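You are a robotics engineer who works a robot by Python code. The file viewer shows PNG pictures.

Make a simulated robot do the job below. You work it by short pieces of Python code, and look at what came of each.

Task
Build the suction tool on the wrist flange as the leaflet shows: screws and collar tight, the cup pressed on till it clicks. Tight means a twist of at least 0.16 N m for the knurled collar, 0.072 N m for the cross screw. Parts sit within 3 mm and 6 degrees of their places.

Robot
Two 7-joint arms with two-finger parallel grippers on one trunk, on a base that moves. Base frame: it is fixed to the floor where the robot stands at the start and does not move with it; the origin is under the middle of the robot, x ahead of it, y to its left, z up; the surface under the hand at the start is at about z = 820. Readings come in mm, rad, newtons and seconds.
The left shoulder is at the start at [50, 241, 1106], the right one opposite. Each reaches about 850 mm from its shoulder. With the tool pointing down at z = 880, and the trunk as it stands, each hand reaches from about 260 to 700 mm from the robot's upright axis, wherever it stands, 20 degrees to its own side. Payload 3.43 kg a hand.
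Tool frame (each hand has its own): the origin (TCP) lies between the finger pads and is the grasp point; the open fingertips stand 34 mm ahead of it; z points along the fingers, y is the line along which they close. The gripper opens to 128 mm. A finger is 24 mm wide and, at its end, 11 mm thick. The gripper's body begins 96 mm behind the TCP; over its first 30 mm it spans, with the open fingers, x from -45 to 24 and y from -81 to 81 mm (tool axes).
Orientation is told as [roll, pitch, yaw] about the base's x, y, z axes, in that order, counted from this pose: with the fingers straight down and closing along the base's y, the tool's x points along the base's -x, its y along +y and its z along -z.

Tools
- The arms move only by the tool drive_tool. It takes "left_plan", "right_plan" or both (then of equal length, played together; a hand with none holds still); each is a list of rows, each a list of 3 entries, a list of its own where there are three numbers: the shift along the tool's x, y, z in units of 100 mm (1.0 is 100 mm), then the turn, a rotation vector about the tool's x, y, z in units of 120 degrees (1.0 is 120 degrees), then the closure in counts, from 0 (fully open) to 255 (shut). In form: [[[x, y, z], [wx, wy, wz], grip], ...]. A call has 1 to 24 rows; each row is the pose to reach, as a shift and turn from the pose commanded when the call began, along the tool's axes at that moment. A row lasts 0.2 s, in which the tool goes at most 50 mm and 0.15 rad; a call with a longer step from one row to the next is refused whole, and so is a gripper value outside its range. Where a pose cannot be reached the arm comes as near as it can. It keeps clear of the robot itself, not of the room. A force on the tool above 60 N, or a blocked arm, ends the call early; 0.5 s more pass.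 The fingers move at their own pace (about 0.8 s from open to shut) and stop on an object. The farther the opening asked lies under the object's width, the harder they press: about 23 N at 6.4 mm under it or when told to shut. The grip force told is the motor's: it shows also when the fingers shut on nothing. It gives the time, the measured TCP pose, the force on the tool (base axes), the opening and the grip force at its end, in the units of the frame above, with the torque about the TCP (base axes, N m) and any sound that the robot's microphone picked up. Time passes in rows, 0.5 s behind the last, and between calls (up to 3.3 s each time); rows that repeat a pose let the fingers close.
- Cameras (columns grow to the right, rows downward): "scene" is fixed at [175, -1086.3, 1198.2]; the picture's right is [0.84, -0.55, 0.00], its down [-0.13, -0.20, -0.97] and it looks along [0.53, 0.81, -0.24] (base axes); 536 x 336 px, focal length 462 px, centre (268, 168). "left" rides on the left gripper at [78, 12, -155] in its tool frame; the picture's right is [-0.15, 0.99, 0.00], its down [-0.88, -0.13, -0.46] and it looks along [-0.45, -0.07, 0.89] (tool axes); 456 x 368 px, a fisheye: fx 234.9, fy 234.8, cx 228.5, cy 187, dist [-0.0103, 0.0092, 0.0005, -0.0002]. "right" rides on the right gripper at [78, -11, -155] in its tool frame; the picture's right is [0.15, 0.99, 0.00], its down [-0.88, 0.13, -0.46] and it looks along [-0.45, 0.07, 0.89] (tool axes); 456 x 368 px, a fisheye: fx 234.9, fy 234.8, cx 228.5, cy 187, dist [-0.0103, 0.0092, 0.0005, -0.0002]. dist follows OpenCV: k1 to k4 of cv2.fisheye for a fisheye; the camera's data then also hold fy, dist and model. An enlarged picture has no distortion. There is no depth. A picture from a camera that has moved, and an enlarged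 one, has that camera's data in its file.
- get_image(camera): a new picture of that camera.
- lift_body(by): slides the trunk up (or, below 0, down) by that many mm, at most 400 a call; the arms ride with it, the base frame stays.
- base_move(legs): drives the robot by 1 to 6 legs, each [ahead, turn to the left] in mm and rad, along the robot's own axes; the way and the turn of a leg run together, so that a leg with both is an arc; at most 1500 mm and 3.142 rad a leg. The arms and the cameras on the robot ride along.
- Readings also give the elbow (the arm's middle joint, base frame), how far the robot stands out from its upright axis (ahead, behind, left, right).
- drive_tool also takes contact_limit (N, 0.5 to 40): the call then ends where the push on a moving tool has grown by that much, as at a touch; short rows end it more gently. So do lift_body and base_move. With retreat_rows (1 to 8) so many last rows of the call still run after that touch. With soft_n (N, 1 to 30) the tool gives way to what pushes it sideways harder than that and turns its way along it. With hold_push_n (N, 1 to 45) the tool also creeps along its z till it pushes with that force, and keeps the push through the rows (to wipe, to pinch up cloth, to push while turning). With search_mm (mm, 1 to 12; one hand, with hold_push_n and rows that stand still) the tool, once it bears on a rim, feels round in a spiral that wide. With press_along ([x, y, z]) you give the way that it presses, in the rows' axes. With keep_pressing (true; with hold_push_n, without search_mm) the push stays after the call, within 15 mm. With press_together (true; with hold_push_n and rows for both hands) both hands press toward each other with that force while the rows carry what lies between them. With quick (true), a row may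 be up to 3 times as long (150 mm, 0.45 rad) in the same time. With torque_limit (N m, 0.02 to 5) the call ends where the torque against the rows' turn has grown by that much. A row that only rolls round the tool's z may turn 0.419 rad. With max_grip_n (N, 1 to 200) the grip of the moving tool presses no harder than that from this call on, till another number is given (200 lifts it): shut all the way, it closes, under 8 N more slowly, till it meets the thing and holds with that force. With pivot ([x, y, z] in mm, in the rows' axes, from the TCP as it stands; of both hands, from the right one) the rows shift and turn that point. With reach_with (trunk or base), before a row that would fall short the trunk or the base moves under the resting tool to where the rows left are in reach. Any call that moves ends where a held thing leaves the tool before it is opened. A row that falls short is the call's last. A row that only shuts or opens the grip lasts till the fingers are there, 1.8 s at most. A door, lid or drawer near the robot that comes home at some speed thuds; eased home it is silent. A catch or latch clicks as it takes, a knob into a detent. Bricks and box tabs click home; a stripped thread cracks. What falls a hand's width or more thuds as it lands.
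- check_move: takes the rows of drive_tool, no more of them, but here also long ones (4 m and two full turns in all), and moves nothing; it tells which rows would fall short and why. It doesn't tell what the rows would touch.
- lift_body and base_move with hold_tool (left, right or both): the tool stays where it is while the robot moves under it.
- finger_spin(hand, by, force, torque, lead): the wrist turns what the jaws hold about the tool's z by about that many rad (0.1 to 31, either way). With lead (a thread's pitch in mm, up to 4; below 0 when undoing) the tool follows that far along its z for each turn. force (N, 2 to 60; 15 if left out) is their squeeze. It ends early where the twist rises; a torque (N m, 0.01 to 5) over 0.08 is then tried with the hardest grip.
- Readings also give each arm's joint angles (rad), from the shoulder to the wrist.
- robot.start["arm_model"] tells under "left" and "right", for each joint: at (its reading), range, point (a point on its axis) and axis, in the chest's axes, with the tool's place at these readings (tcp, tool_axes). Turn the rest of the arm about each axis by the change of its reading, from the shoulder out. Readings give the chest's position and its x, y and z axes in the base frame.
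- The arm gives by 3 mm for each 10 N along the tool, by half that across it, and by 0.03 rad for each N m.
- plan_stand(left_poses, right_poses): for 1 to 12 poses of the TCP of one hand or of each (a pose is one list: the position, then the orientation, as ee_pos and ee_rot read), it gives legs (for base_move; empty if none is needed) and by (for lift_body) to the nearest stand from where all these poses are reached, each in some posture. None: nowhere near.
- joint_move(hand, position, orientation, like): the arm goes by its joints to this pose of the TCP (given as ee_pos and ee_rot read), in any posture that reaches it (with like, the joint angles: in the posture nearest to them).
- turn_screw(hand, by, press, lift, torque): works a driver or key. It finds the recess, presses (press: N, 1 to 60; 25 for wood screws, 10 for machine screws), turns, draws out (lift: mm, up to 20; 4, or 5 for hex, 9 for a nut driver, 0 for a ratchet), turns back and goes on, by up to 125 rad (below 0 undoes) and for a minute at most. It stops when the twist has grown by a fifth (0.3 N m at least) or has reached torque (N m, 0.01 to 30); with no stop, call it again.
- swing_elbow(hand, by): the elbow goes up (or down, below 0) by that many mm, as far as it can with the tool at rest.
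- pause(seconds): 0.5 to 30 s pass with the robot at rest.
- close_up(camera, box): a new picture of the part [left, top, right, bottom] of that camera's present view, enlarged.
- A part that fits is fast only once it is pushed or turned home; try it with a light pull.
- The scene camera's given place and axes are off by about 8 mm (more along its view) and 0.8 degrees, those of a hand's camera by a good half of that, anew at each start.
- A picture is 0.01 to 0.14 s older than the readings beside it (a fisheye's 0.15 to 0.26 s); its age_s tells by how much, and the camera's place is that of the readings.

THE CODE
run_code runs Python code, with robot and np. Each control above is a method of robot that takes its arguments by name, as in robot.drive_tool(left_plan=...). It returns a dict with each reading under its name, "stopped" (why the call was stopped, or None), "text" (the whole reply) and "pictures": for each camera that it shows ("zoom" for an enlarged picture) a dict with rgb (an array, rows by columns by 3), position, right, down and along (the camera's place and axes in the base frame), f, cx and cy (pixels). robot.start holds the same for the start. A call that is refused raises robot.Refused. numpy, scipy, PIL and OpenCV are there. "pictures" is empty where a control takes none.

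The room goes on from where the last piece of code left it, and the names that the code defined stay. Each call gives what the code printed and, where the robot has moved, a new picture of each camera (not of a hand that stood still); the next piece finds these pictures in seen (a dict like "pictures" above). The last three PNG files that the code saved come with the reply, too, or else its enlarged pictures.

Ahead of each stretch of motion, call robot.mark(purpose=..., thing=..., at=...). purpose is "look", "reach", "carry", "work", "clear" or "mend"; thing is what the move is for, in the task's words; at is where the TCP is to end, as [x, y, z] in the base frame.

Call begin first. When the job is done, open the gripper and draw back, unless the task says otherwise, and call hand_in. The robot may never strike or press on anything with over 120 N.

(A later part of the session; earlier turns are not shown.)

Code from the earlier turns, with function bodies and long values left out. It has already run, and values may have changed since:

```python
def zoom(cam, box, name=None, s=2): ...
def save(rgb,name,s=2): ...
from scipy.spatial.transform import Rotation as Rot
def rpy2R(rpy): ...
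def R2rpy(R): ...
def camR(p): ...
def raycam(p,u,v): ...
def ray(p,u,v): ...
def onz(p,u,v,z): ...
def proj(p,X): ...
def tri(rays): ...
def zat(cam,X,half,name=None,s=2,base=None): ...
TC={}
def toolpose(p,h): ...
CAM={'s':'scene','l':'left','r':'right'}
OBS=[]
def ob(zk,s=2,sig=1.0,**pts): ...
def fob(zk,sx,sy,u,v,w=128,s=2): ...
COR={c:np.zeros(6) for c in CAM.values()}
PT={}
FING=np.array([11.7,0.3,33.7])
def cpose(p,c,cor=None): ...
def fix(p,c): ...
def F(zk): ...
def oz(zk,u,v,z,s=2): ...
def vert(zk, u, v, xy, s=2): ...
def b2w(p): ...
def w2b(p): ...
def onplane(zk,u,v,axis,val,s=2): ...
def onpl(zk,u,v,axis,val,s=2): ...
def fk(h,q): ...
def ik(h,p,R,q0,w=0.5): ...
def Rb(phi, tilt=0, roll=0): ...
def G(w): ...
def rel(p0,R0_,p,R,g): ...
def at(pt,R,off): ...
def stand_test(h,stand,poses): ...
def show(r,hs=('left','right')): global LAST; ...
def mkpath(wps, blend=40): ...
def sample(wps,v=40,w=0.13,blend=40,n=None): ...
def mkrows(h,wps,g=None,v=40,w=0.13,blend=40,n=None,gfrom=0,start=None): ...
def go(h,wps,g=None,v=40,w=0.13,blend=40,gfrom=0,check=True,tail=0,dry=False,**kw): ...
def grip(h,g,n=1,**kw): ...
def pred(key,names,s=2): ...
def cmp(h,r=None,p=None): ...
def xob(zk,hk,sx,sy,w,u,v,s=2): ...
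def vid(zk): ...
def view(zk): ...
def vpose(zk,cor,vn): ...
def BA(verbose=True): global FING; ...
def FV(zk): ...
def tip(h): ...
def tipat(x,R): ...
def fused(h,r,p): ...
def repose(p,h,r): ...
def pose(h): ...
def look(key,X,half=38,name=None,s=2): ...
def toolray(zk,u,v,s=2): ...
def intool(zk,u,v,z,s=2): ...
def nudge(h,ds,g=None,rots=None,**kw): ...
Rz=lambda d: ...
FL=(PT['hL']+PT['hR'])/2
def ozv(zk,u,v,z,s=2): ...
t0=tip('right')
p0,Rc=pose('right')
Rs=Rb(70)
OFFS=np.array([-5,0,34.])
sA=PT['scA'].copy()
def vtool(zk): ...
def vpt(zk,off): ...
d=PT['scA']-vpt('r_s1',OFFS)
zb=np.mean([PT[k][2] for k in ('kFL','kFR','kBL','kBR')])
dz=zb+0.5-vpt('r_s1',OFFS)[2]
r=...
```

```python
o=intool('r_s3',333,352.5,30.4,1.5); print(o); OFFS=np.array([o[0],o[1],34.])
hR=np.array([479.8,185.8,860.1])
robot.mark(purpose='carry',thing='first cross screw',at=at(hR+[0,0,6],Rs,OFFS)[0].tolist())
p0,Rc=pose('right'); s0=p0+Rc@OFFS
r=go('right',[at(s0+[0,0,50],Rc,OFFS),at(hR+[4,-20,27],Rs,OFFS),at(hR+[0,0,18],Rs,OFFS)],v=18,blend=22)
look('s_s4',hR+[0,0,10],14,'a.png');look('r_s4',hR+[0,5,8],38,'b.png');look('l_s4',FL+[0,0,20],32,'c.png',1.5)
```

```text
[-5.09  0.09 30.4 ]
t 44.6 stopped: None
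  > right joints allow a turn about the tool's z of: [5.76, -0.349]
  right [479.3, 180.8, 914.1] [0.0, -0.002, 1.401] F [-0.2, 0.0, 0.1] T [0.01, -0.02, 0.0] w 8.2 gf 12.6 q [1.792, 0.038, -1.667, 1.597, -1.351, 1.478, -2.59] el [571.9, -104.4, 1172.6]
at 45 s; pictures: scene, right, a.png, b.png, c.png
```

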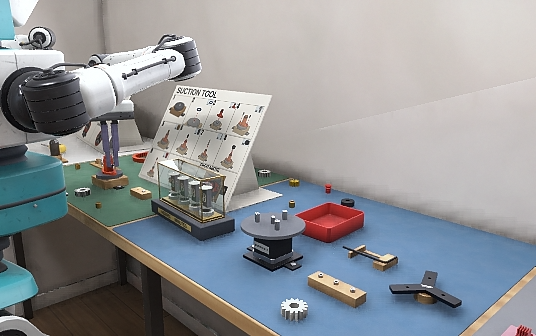

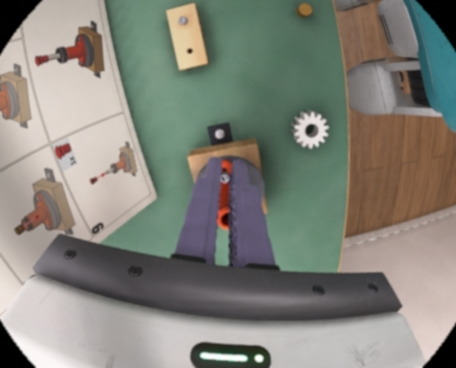

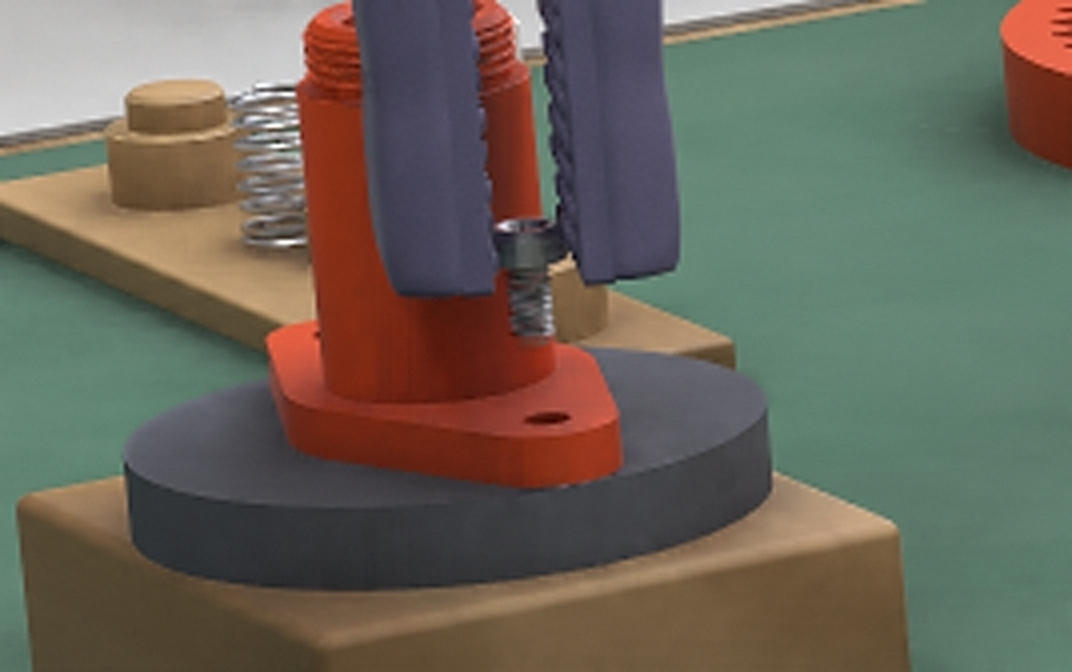

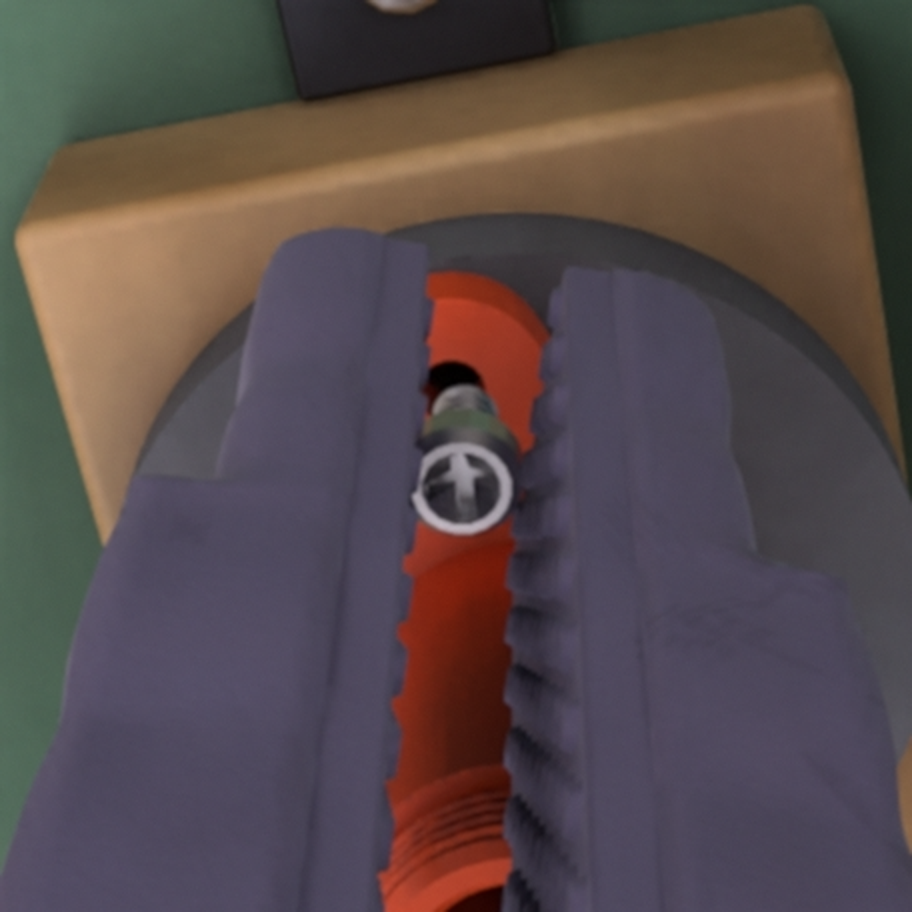

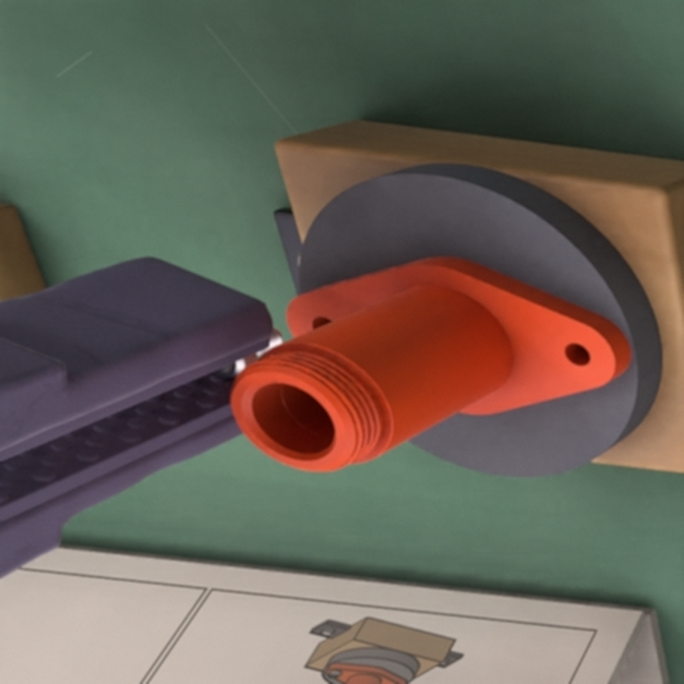

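```python
ob('r_s4',pR=(453,391),s4=(463.5,489),bBR=(17,238),bFR=(850,88),tRb=(303,99),tRf=(556,51))
ob('s_s4',pR=(546.5,418),s4=(524,226))
xob('s_s4','r_s4',1,1,8.2,495,293);xob('s_s4','r_s4',1,-1,8.2,586,285)
BA(['pR','s4','hR'])
print(PT['pR']-PT['s4'],vert('s_s4',534,338,PT['s4']),vert('s_s4',510,300,PT['s4']),vert('s_s4',552,300,PT['s4']),vpt('r_s4',OFFS))
```

```text
scene [ -1.91  -2.29 -10.07] [-0.92 -0.45  0.24] sd [1.93 2.12 2.07] [0.11 0.08 0.12]
left [ 0.21  2.58 -1.32] [ 0.29 -0.33  0.57] sd [0.41 0.5  0.54] [0.12 0.1  0.06]
right [ 2.84 -2.13  3.71] [ 0.25 -0.2  -0.62] sd [0.34 0.55 0.53] [0.14 0.09 0.06]
fing [11.76  0.77 33.72] cost 506.2
big [('s_fl', 'tRf', 3.6), ('s_fl', 'tRb', 3.7), ('l_fl', 'tRf', 4.6), ('l_fl', 'tRb', 5.7), ('r_fl', 'tRf', 5.1), ('r_fl', 'tRb', 4.9), ('r_b3', 'hR', 2.7), ('s_b3', 'b3t', 2.7), ('r_s4', 'bBR', 2.9), ('r_s4', 'tRb', 73.3), ('r_s4', 'tRf', 74.8)]
hR [479.91 186.01 853.74] [0.3  0.33 0.6 ]
pR [480.13 183.9  860.47] [0.38 0.53 0.66]
s4 [478.86 181.56 884.21] [0.36 0.53 0.65]
[  1.27   2.33 -23.74] [ -0.48 870.88] [ -2.7  875.65] [  1.88 875.22] [479.03 181.6  880.41]
at 45 s; pictures: none, as the robot has not moved
```

```python
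OBS[:]=[o for o in OBS if not(o[0]=='r_s4' and o[1] in('tRb','tRf'))]
BA(['pR','s4','hR'])
print(PT['pR']-PT['s4'],vert('s_s4',534,338,PT['s4']),vert('s_s4',524,226,PT['s4']),vpt('r_s4',OFFS))
```

```text
scene [-2.31  0.12 -9.33] [-0.76 -0.44  0.06] sd [1.9  2.07 2.06] [0.11 0.08 0.11]
left [ 0.3   2.29 -1.3 ] [ 0.21 -0.35  0.55] sd [0.41 0.49 0.53] [0.12 0.11 0.06]
right [ 2.6  -2.9   3.84] [ 0.03 -0.13 -0.61] sd [0.34 0.53 0.53] [0.14 0.09 0.06]
fing [11.77  0.75 33.73] cost 66.1
big []
hR [480.08 186.08 853.75] [0.3  0.33 0.59]
pR [480.21 185.21 860.18] [0.35 0.48 0.65]
s4 [478.94 182.76 883.93] [0.34 0.48 0.65]
[  1.28   2.45 -23.75] [ -0.18 870.59] [ -0.15 883.97] [479.   182.89 880.07]
at 45 s; pictures: none, as the robot has not moved
```

```python
r=nudge('right',[[1.28,2.45,-4.5],[1.28,2.45,-8]])
look('s_s5',hR+[0,0,10],14,'a.png');look('r_s5',hR+[0,5,8],38,'b.png')
pred('r_s5',['bBR','bFR','pR'])
```

```text
t 45.5 stopped: None
  > right joints allow a turn about the tool's z of: [5.76, -0.349]
  right [481.4, 181.5, 905.2] [0.002, -0.001, 1.401] F [1.0, 0.6, -0.2] T [-0.02, -0.01, 0.01] w 8.2 gf 12.4 q [1.777, 0.03, -1.681, 1.585, -1.365, 1.466, -2.595] el [569.8, -100.4, 1169.7]
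r_s5 {'bBR': (7.4, 200.4), 'bFR': (875.6, 39.9), 'pR': (466.7, 360.6)}
at 45 s; pictures: scene, right, a.png, b.png
```

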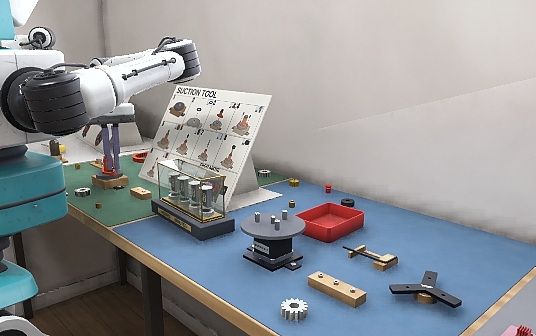

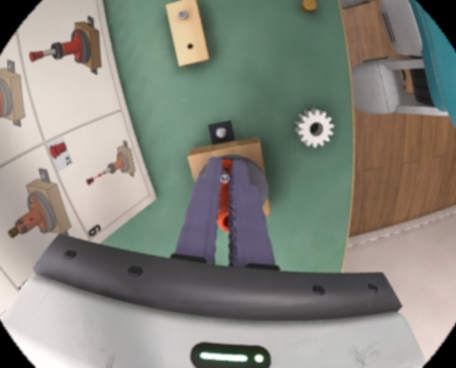

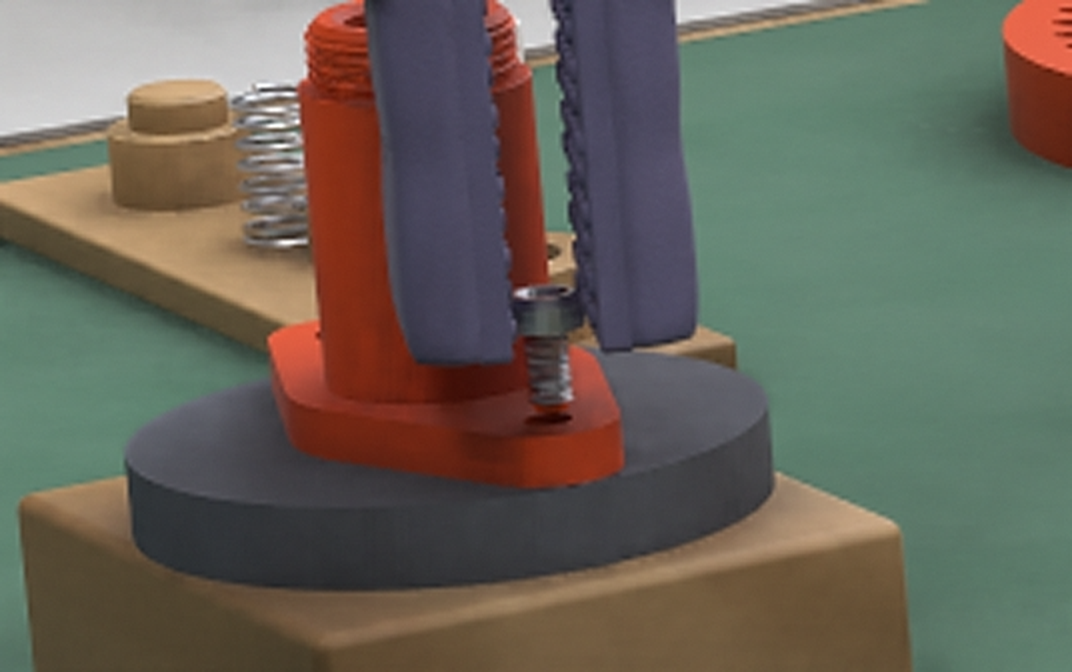

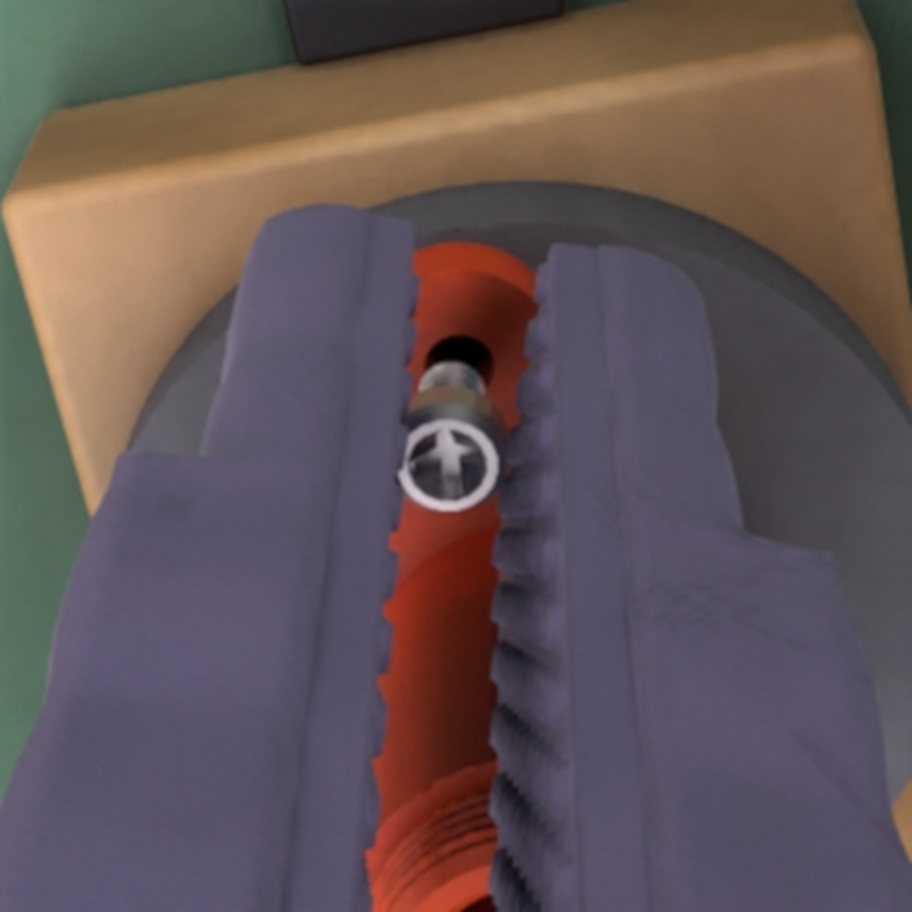

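```python
def T3(*a,s=2): return tri([ray(FV(k),u/s,v/s) for k,u,v in a])[0]
d=T3(('s_s5',548,418),('r_s5',459.5,366))-T3(('s_s5',543,293),('r_s5',449.5,466)); print(d)
assert np.hypot(*d[:2])<2
dx,dy=d[0]*.9,d[1]*.9
r=nudge('right',[[dx,dy,-1],[dx,dy,-3],[dx,dy,-5],[dx,dy,-7],[dx,dy,-9],[dx,dy,-10.5]],contact_limit=3.5)
look('s_s6',hR+[0,0,10],14,'a.png',1.5);look('r_s6',hR+[0,5,8],38,'b.png',1.5)
```

```text
[ -0.82  -1.55 -14.59]
t 47.3 stopped: stopped in row 6 (right hand): the force on the tool changed by as much as was asked; the commanded pose now lies on the row's line, as far along as the tool got
  > right joints allow a turn about the tool's z of: [5.934, -0.349]
  > stopped in row 6 (right hand): the force on the tool changed by as much as was asked; the commanded pose now lies on the row's line, as far along as the tool got
  right [479.6, 180.8, 898.5] [0.0, -0.002, 1.401] F [-0.6, -0.2, 0.6] T [0.0, 0.03, 0.02] w 8.2 gf 12.4 q [1.766, 0.033, -1.688, 1.597, -1.377, 1.456, -2.587] el [572.5, -103.5, 1163.5]
at 47 s; pictures: scene, right, a.png, b.png
```

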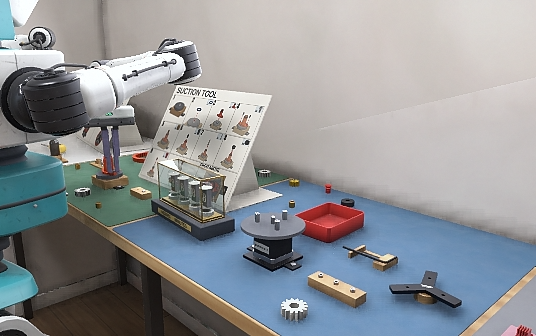

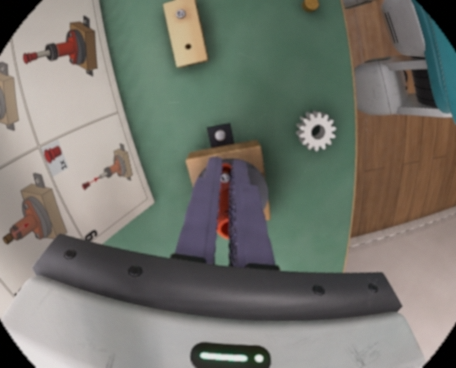

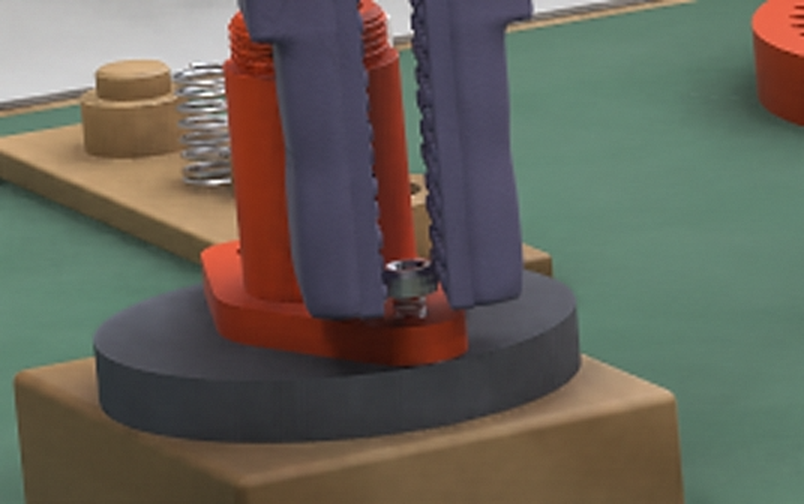

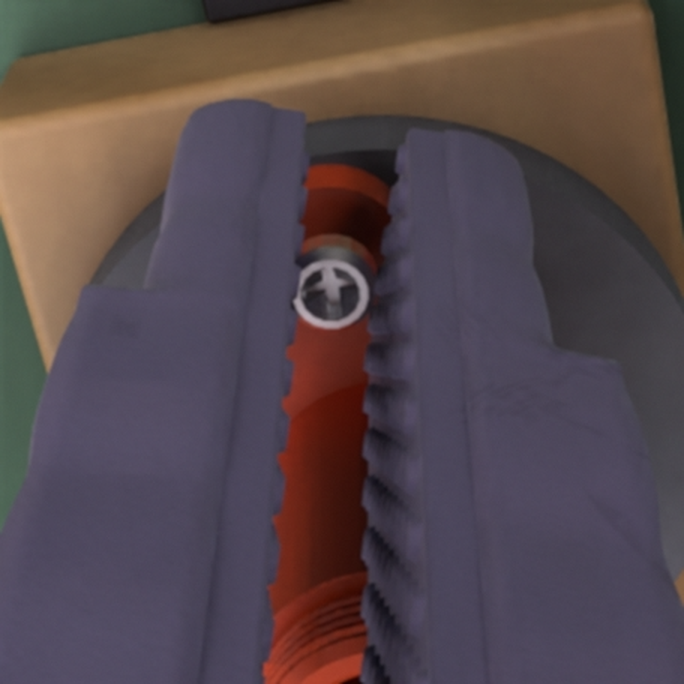

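```python
robot.mark(purpose='clear',thing='first cross screw',at=[482,170,925])
r=grip('right',G(18))
t0=tip('right')
OFFS=np.array([5,0,34.]); sB=PT['scB'].copy()
robot.mark(purpose='reach',thing='second cross screw',at=at([sB[0],sB[1],836],Rs,OFFS)[0].tolist())
r=go('right',[tipat(t0+[0,-2,24],Rs),at([sB[0]-2,sB[1]+10,875],Rs,OFFS),at([sB[0]+.5,sB[1]+.5,846],Rs,OFFS)],v=22,blend=15)
print(tip('right'))
look('s_t1',sB+[0,0,5],14,'a.png',1.5);look('r_t1',sB+[0,0,0],38,'b.png',1.5);pred('r_t1',['scB'],1.5);look('s_t1f',hR+[0,0,10],14,'c.png',1.5)
```

```text
t 48.0 stopped: None
  > right joints allow a turn about the tool's z of: [5.934, -0.349]
  right [479.7, 180.8, 898.5] [0.0, -0.002, 1.401] F [-0.5, 0.7, 0.1] T [-0.03, 0.01, -0.01] w 18.0 gf 0.0 q [1.766, 0.033, -1.688, 1.597, -1.377, 1.456, -2.587] el [572.5, -103.5, 1163.5]
   right_mean force [-0.44, -0.25, -0.03]
t 50.4 stopped: None
  > right joints allow a turn about the tool's z of: [6.109, -0.349]
  right [518.1, 45.4, 879.5] [0.002, -0.002, 1.401] F [-0.3, 0.3, -0.8] T [-0.04, 0.0, 0.02] w 18.0 gf 0.1 q [1.759, 0.485, -1.737, 2.025, -1.454, 1.429, -2.609] el [603.8, -239.7, 1155.0]
[517.74  45.99 846.05]
r_t1 {'scB': (347.5, 358.8)}
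at 50 s; pictures: scene, right, a.png, b.png, c.png
```

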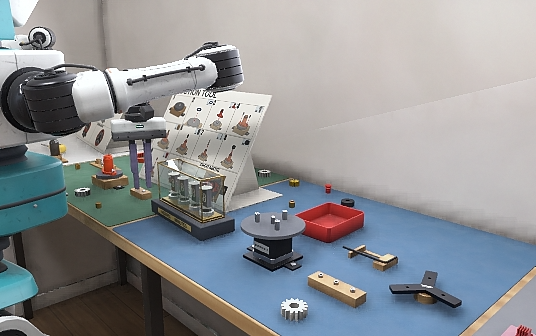

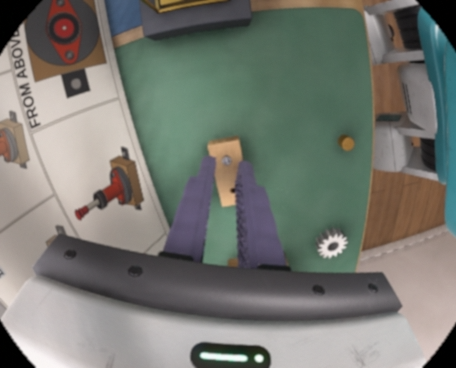

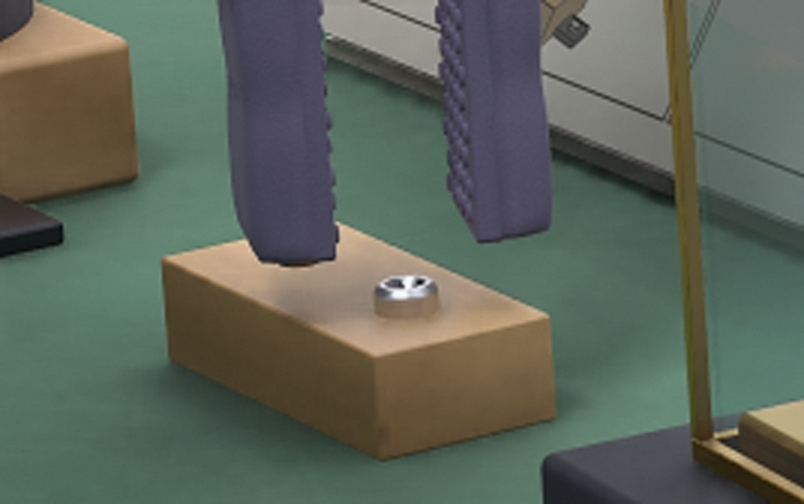

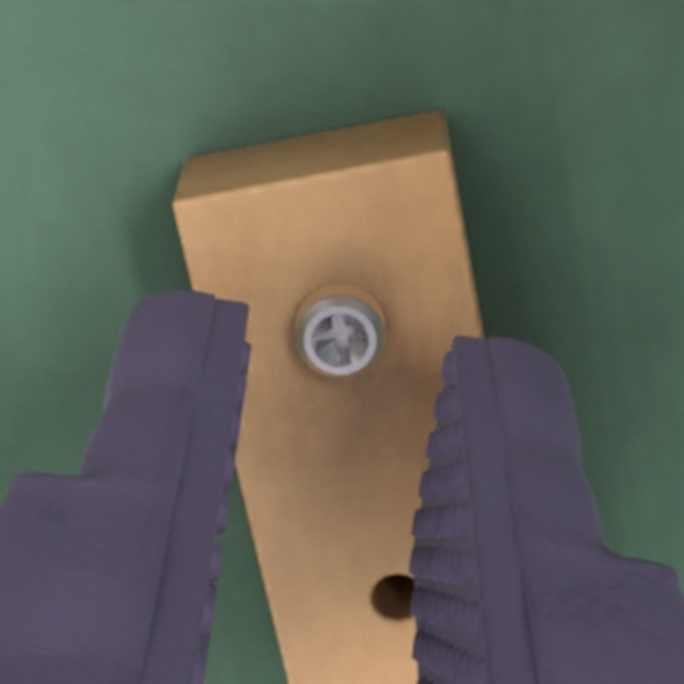

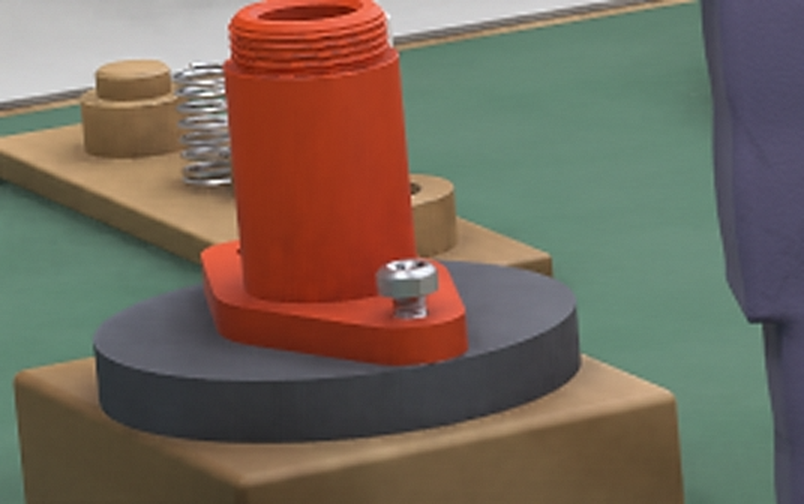

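```python
def fingerz(sk,hk,w,uv1,uv2,s=2):
    # world error of the hand's pose, from its two near fingertip corners seen by the scene camera (only across the view)
    es=[]
    for sy,uv in ((1,uv1),(-1,uv2)):
        if uv is None: continue
        X=vpt(hk,[FING[0],sy*(w/2+FING[1]),FING[2]]); v=vert(sk,uv[0],uv[1],X,s); es.append([v[0],v[1]-X[2]])
    return np.array(es)
ob('r_t1',s=1.5,scB=(339,341.5),kBR=(173,205),kFR=(450,149))
xob('s_t1','r_t1',1,1,18,335,259,1.5);xob('s_t1','r_t1',1,-1,18,478,243,1.5)
BA(['scB'])
d=PT['scB']-vpt('r_t1',OFFS); dz=PT['scB'][2]-4.2-vpt('r_t1',OFFS)[2]; print(d,dz)
r=nudge('right',[[d[0],d[1],dz*.4],[d[0],d[1],dz*.75],[d[0],d[1],dz*.93],[d[0],d[1],dz-0.3],[d[0],d[1],dz-1.0]],contact_limit=3)
if r['right_ee_pos'][2]<871:
    r=grip('right',255,max_grip_n=15)
look('s_t3',sB+[0,0,5],14,'a.png',1.5);look('r_t3',sB+[0,0,0],38,'b.png',1.5)
```

```text
scene [-2.17  0.34 -9.2 ] [-0.74 -0.45  0.05] sd [1.8  1.99 2.  ] [0.1  0.08 0.11]
left [ 0.38  2.29 -1.41] [ 0.21 -0.37  0.55] sd [0.4  0.49 0.53] [0.12 0.1  0.06]
right [ 2.63 -2.9   3.73] [ 0.03 -0.14 -0.62] sd [0.34 0.52 0.52] [0.13 0.09 0.06]
fing [11.77  0.78 33.72] cost 70.5
big []
scB [516.6  40.7 839.3] [0.35 0.38 0.68]
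[ 0.1  -1.76 -6.44] -10.635046736230152
t 52.0 stopped: stopped in row 5 (right hand): the force on the tool changed by as much as was asked; the commanded pose now lies on the row's line, as far along as the tool got
  > right joints allow a turn about the tool's z of: [6.109, -0.349]
  > stopped in row 5 (right hand): the force on the tool changed by as much as was asked; the commanded pose now lies on the row's line, as far along as the tool got
  right [516.0, 44.2, 870.0] [0.0, -0.001, 1.401] F [-0.3, 0.3, 0.2] T [-0.01, 0.01, 0.0] w 18.0 gf 0.4 q [1.742, 0.489, -1.751, 2.035, -1.48, 1.415, -2.602] el [603.0, -239.3, 1150.2]
t 52.9 stopped: None
  > right joints allow a turn about the tool's z of: [6.109, -0.349]
  right [516.0, 44.2, 870.0] [0.0, -0.001, 1.401] F [-0.7, -0.4, 0.3] T [0.03, -0.02, 0.0] w 8.1 gf 17.4 q [1.742, 0.489, -1.751, 2.035, -1.48, 1.415, -2.602] el [603.0, -239.3, 1150.2]
   right_mean force [0.07, -0.1, 0.04]
at 53 s; pictures: scene, right, a.png, b.png
```

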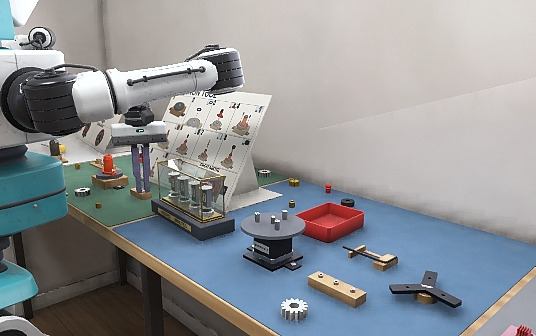

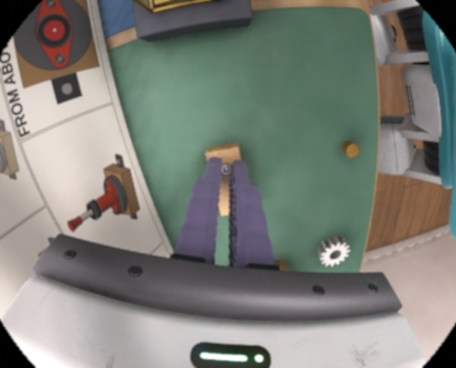

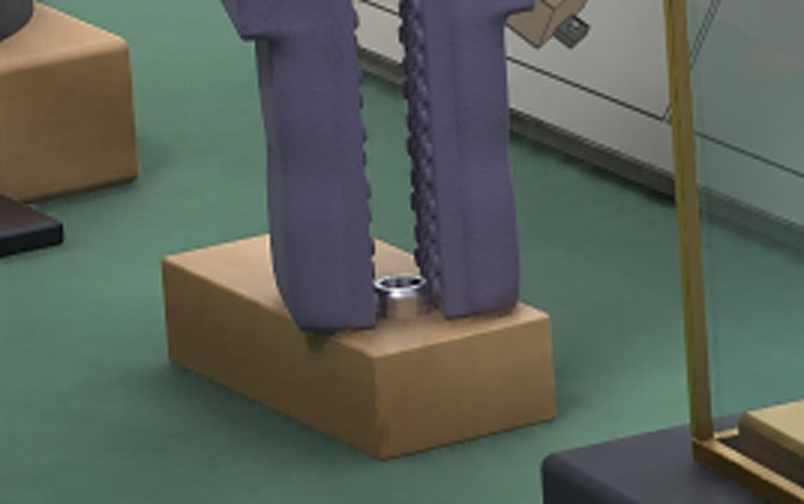

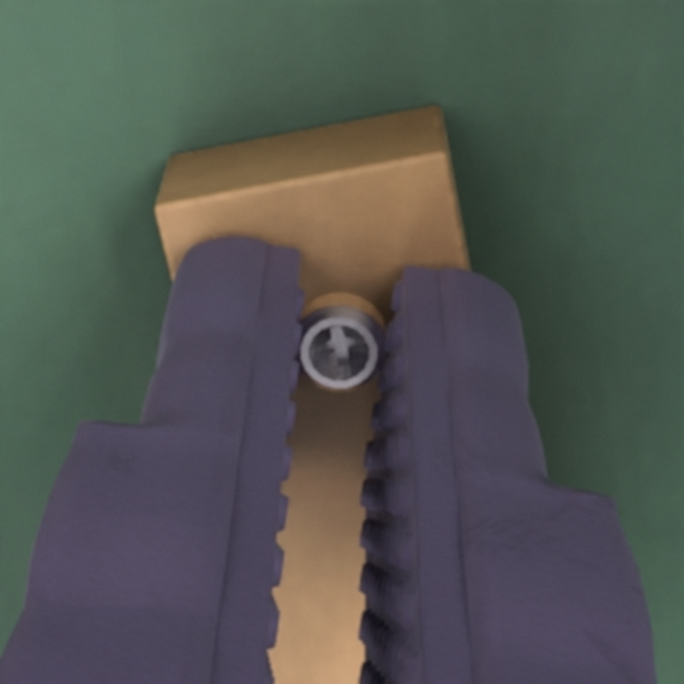

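```python
o=intool('r_t3',339.5,353.5,30.4,1.5); print(o); OFFS=np.array([o[0],o[1],34.])
hL=np.array([470.3,238.6,860.1]); Rs2=Rb(64)
robot.mark(purpose='carry',thing='second cross screw',at=at(hL+[0,0,3],Rs2,OFFS)[0].tolist())
p0,Rc=pose('right'); s0=p0+Rc@OFFS
r=go('right',[at(s0+[0,0,45],Rc,OFFS),at([484,170,935],Rs2,OFFS),at(hL+[0,3,75],Rs2,OFFS),at(hL+[0,1,40],Rs2,OFFS),at(hL+[0,0,13],Rs2,OFFS)],v=22,blend=18)
look('s_t4',hL+[0,0,10],14,'a.png');look('r_t4',hL+[0,0,8],38,'b.png');look('l_t4',hL+[0,0,8],28,'c.png')
```

```text
[ 3.19  0.07 30.4 ]
t 56.5 stopped: None
  > right joints allow a turn about the tool's z of: [4.189, -0.349]
  right [472.4, 242.0, 906.8] [-0.003, 0.0, 1.294] F [0.0, 0.4, 0.3] T [-0.01, 0.01, 0.02] w 8.1 gf 17.6 q [1.775, -0.171, -1.684, 1.304, -1.34, 1.485, -2.569] el [540.1, -49.6, 1164.3]
at 57 s; pictures: scene, right, a.png, b.png, c.png
```

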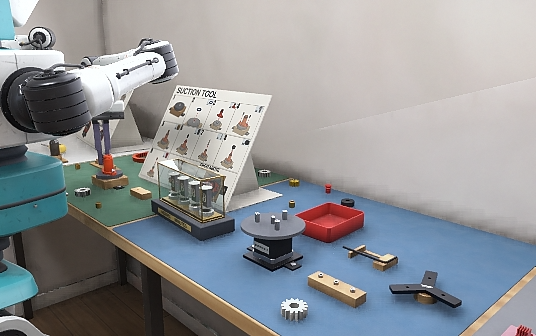

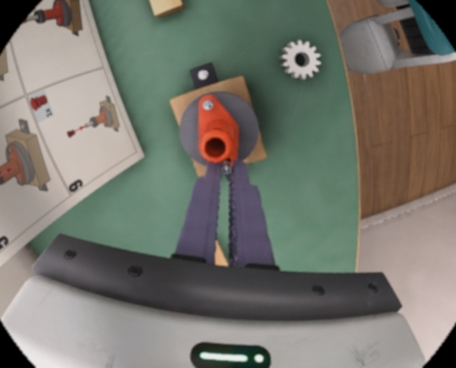

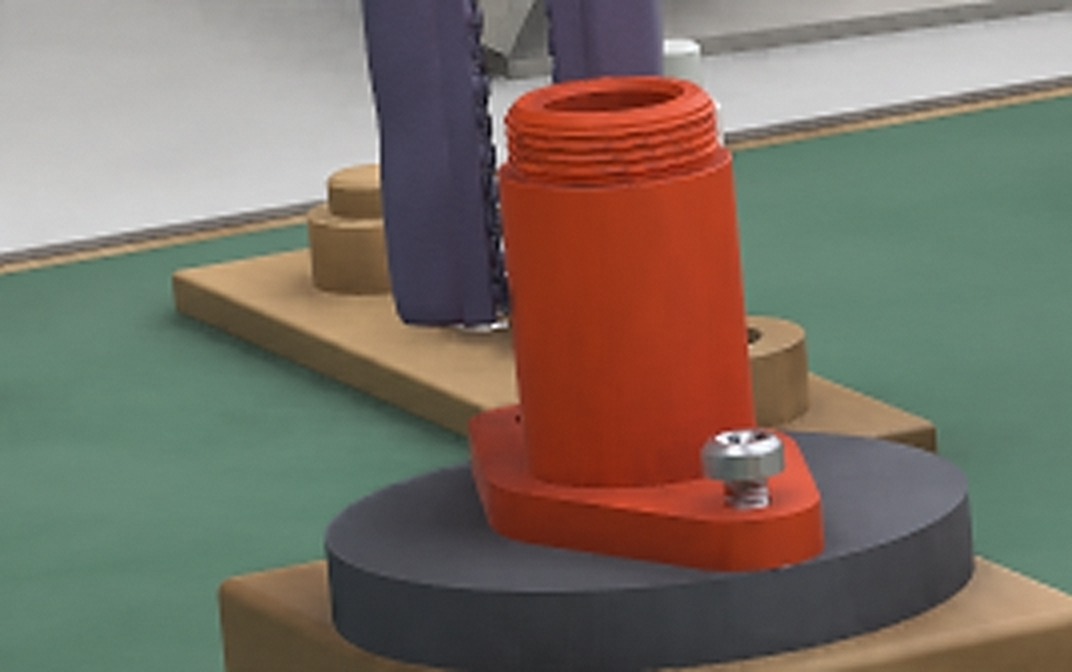

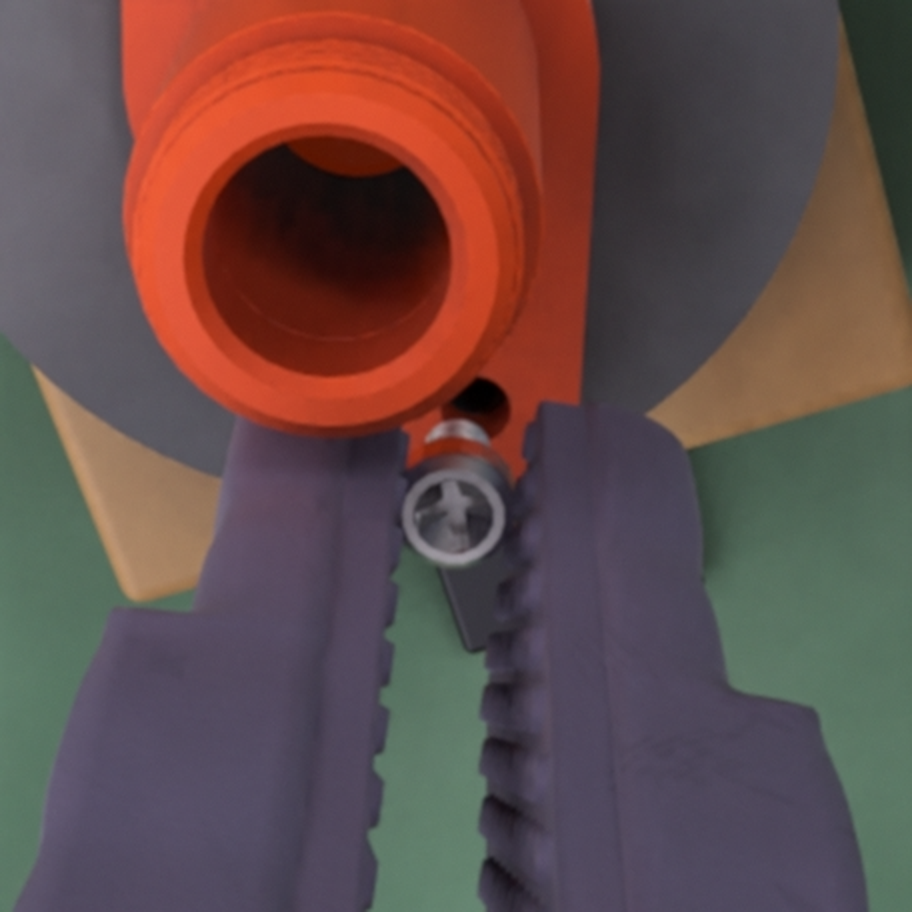

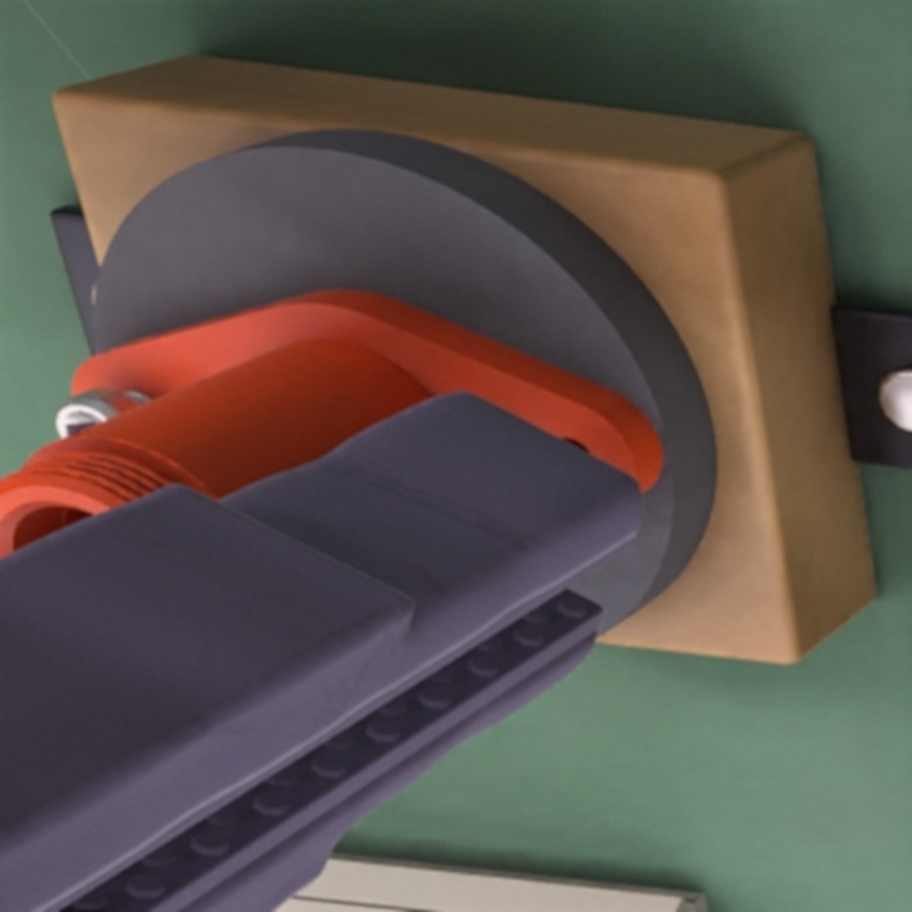

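```python
ob('r_t4',pL=(476.5,408),tube=(325.5,261),bBL=(131,603))
ob('l_s4',s=1.5,pL=(577.5,354.5),tube=(288.5,419));ob('s_t4',tube=(610,97.5))
xob('s_t4','r_t4',1,1,8.1,493,322);xob('l_t4','r_t4',-1,1,8.1,637,536);xob('l_t4','r_t4',-1,-1,8.1,603,606)
BA(['pL','tube','hL'])
d=PT['pL']-vpt('r_t4',intool('r_t4',453.5,517.5,30.2)); print(d)
assert np.hypot(*d[:2])<3
dx,dy=d[0]*.95,d[1]*.95
r=nudge('right',[[dx,dy,-0.8],[dx,dy,-1.8]])
look('r_t5',hL+[0,0,8],38,'b.png');look('s_t5',hL+[0,0,10],14,'a.png')
```

```text
scene [-2.03  0.61 -9.25] [-0.73 -0.45  0.04] sd [1.79 1.96 1.98] [0.1  0.08 0.11]
left [ 0.49  2.5  -1.42] [ 0.26 -0.4   0.54] sd [0.4  0.49 0.53] [0.12 0.1  0.06]
right [ 2.62 -2.92  3.66] [ 0.01 -0.14 -0.64] sd [0.33 0.51 0.52] [0.13 0.09 0.06]
fing [11.74  0.8  33.72] cost 82.3
big [('r_f1', -1, 2.7), ('l_t4', 'r_t4', 3.0), ('l_t4', 'r_t4', 3.1)]
hL [470.46 238.88 853.78] [0.27 0.32 0.58]
pL [469.73 238.3  859.61] [0.35 0.39 0.8 ]
tube [474.95 211.68 903.75] [0.3  0.38 0.6 ]
[ -1.57  -1.31 -17.99]
t 57.4 stopped: None
  > right joints allow a turn about the tool's z of: [4.189, -0.349]
  right [470.5, 241.0, 905.6] [-0.003, -0.002, 1.294] F [-0.6, -0.7, 0.3] T [-0.02, -0.01, 0.02] w 8.1 gf 17.4 q [1.773, -0.166, -1.686, 1.318, -1.344, 1.478, -2.559] el [540.9, -52.6, 1163.6]
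at 57 s; pictures: scene, b.png, a.png
```

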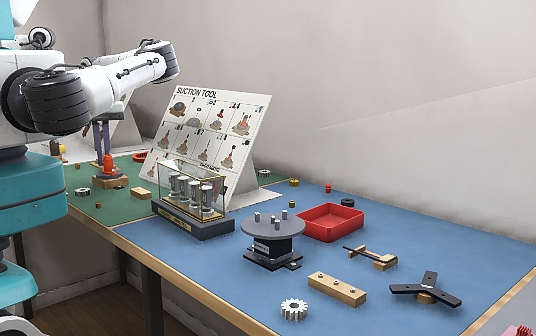

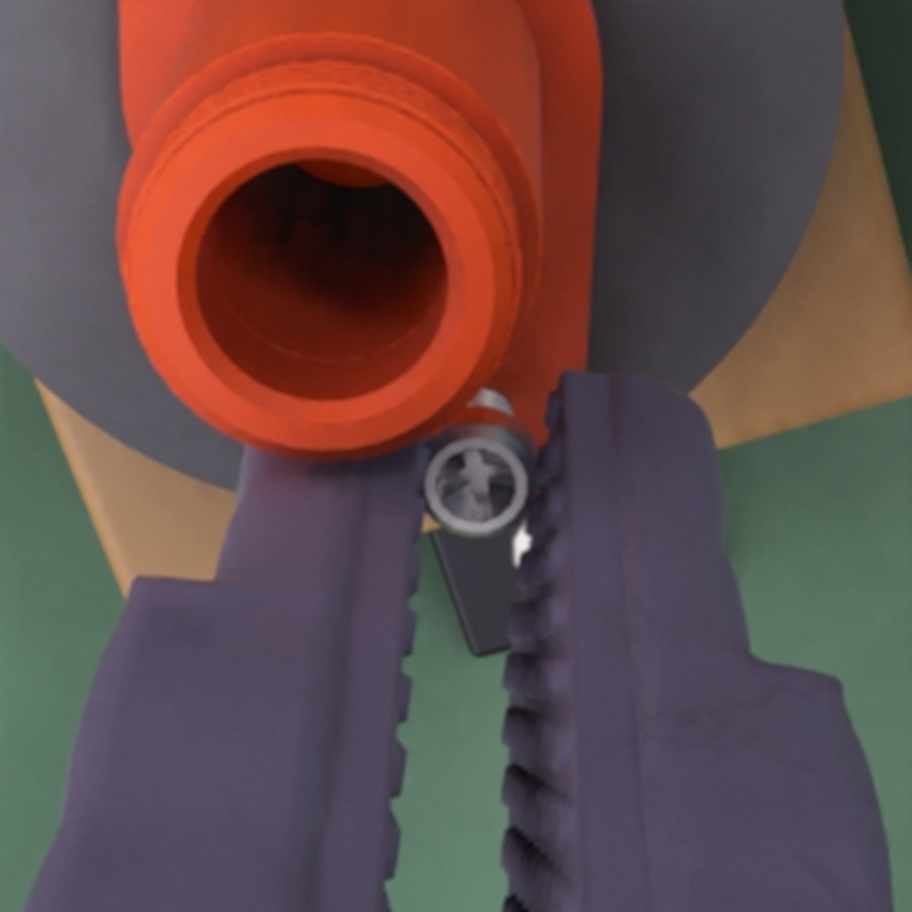

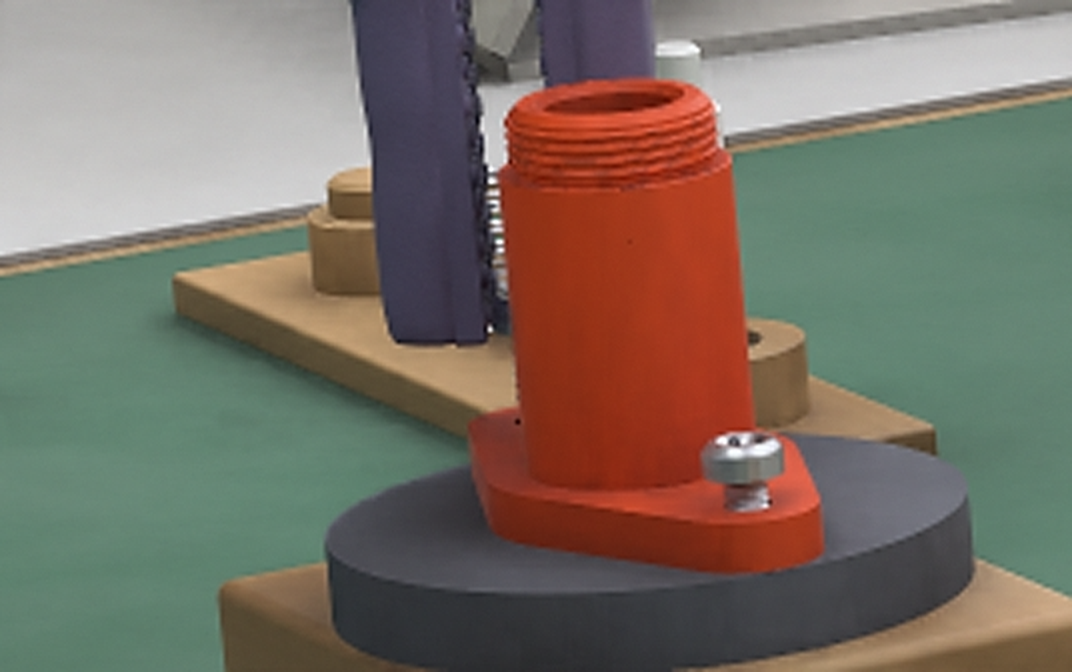

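```python
dx,dy=0.2,0.55
r=nudge('right',[[dx,dy,-2],[dx,dy,-4],[dx,dy,-6],[dx,dy,-8],[dx,dy,-10],[dx,dy,-11.5]],contact_limit=3.5)
look('r_t6',hL+[0,0,8],38,'b.png',1.5);look('s_t6',hL+[0,0,10],14,'a.png',1.5)
```

```text
t 59.1 stopped: stopped in row 6 (right hand): the force on the tool changed by as much as was asked; the commanded pose now lies on the row's line, as far along as the tool got
  > right joints allow a turn about the tool's z of: [4.363, -0.349]
  > stopped in row 6 (right hand): the force on the tool changed by as much as was asked; the commanded pose now lies on the row's line, as far along as the tool got
  right [471.9, 241.0, 897.2] [0.004, -0.003, 1.292] F [0.9, 0.2, 0.0] T [-0.01, 0.01, 0.02] w 8.2 gf 13.6 q [1.758, -0.162, -1.695, 1.319, -1.353, 1.464, -2.56] el [543.3, -51.5, 1157.8]
at 59 s; pictures: scene, right, b.png, a.png
```

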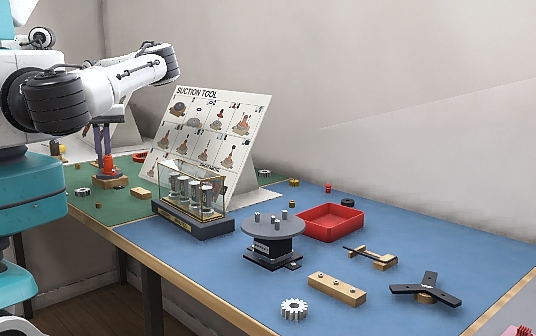

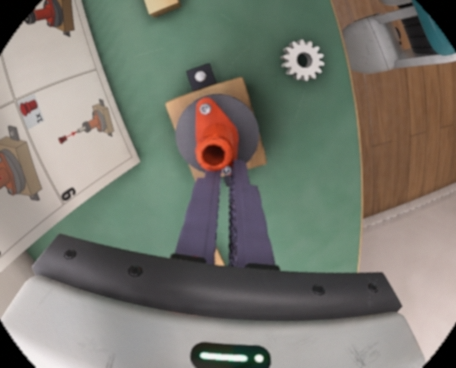

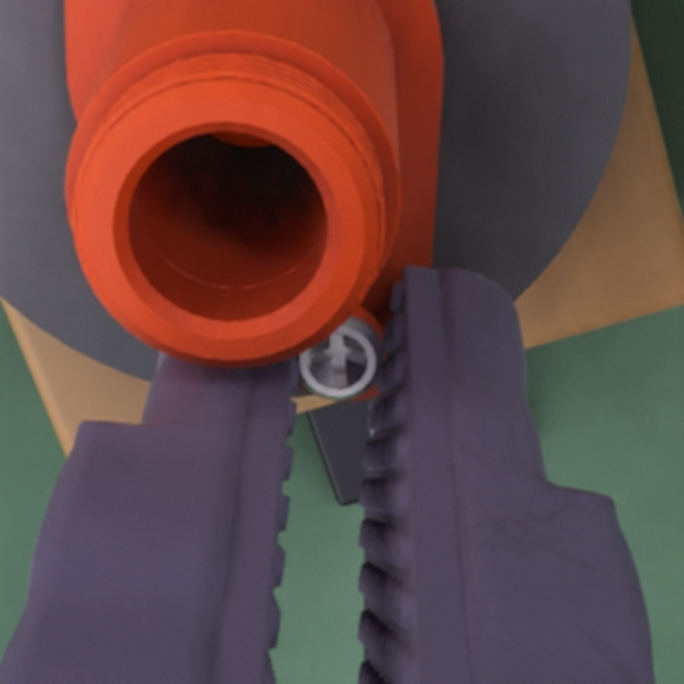

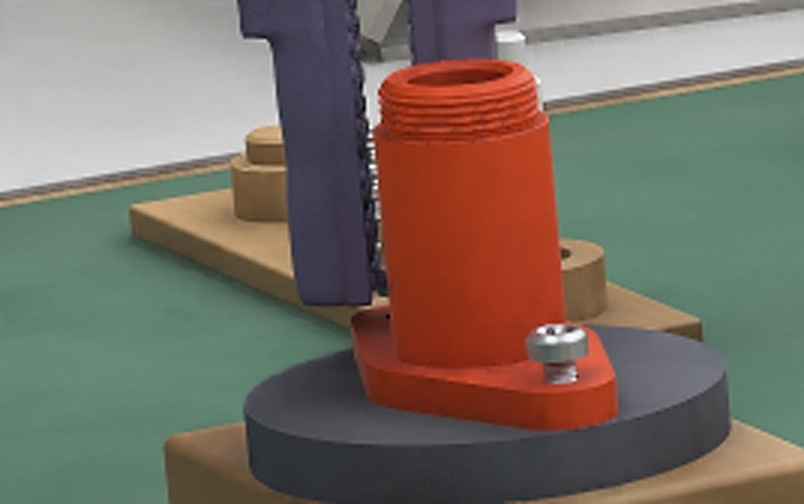

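```python
print(fingerz('s_t6','r_t6',8.2,(371,303),None,1.5),vpt('r_t6',[0,0,33.7]),fingerz('s_s6','r_s6',8.2,(384,316),None,1.5),vpt('r_s6',[0,0,33.7]))
robot.mark(purpose='clear',thing='second cross screw',at=[472,243,960])
r=grip('right',G(18))
look('r_t7',hL+[0,0,8],38,'b.png',1.5);look('s_t7',hL+[0,0,10],14,'a.png',2);look('l_t7',hL+[0,0,8],28,'c.png',1.5)
```

```text
[[-0.58  0.45]] [471.69 241.63 863.92] [[-0.52  0.18]] [479.78 181.19 864.03]
t 60.0 stopped: None
  > right joints allow a turn about the tool's z of: [4.363, -0.349]
  right [469.4, 241.5, 897.5] [0.004, -0.003, 1.292] F [-0.6, 0.6, -0.3] T [0.04, 0.01, 0.0] w 18.5 gf 0.0 q [1.759, -0.162, -1.695, 1.325, -1.353, 1.464, -2.557] el [543.3, -51.5, 1157.8]
   right_mean force [0.5, 0.24, 0.14]
at 60 s; pictures: scene, right, b.png, a.png, c.png
```

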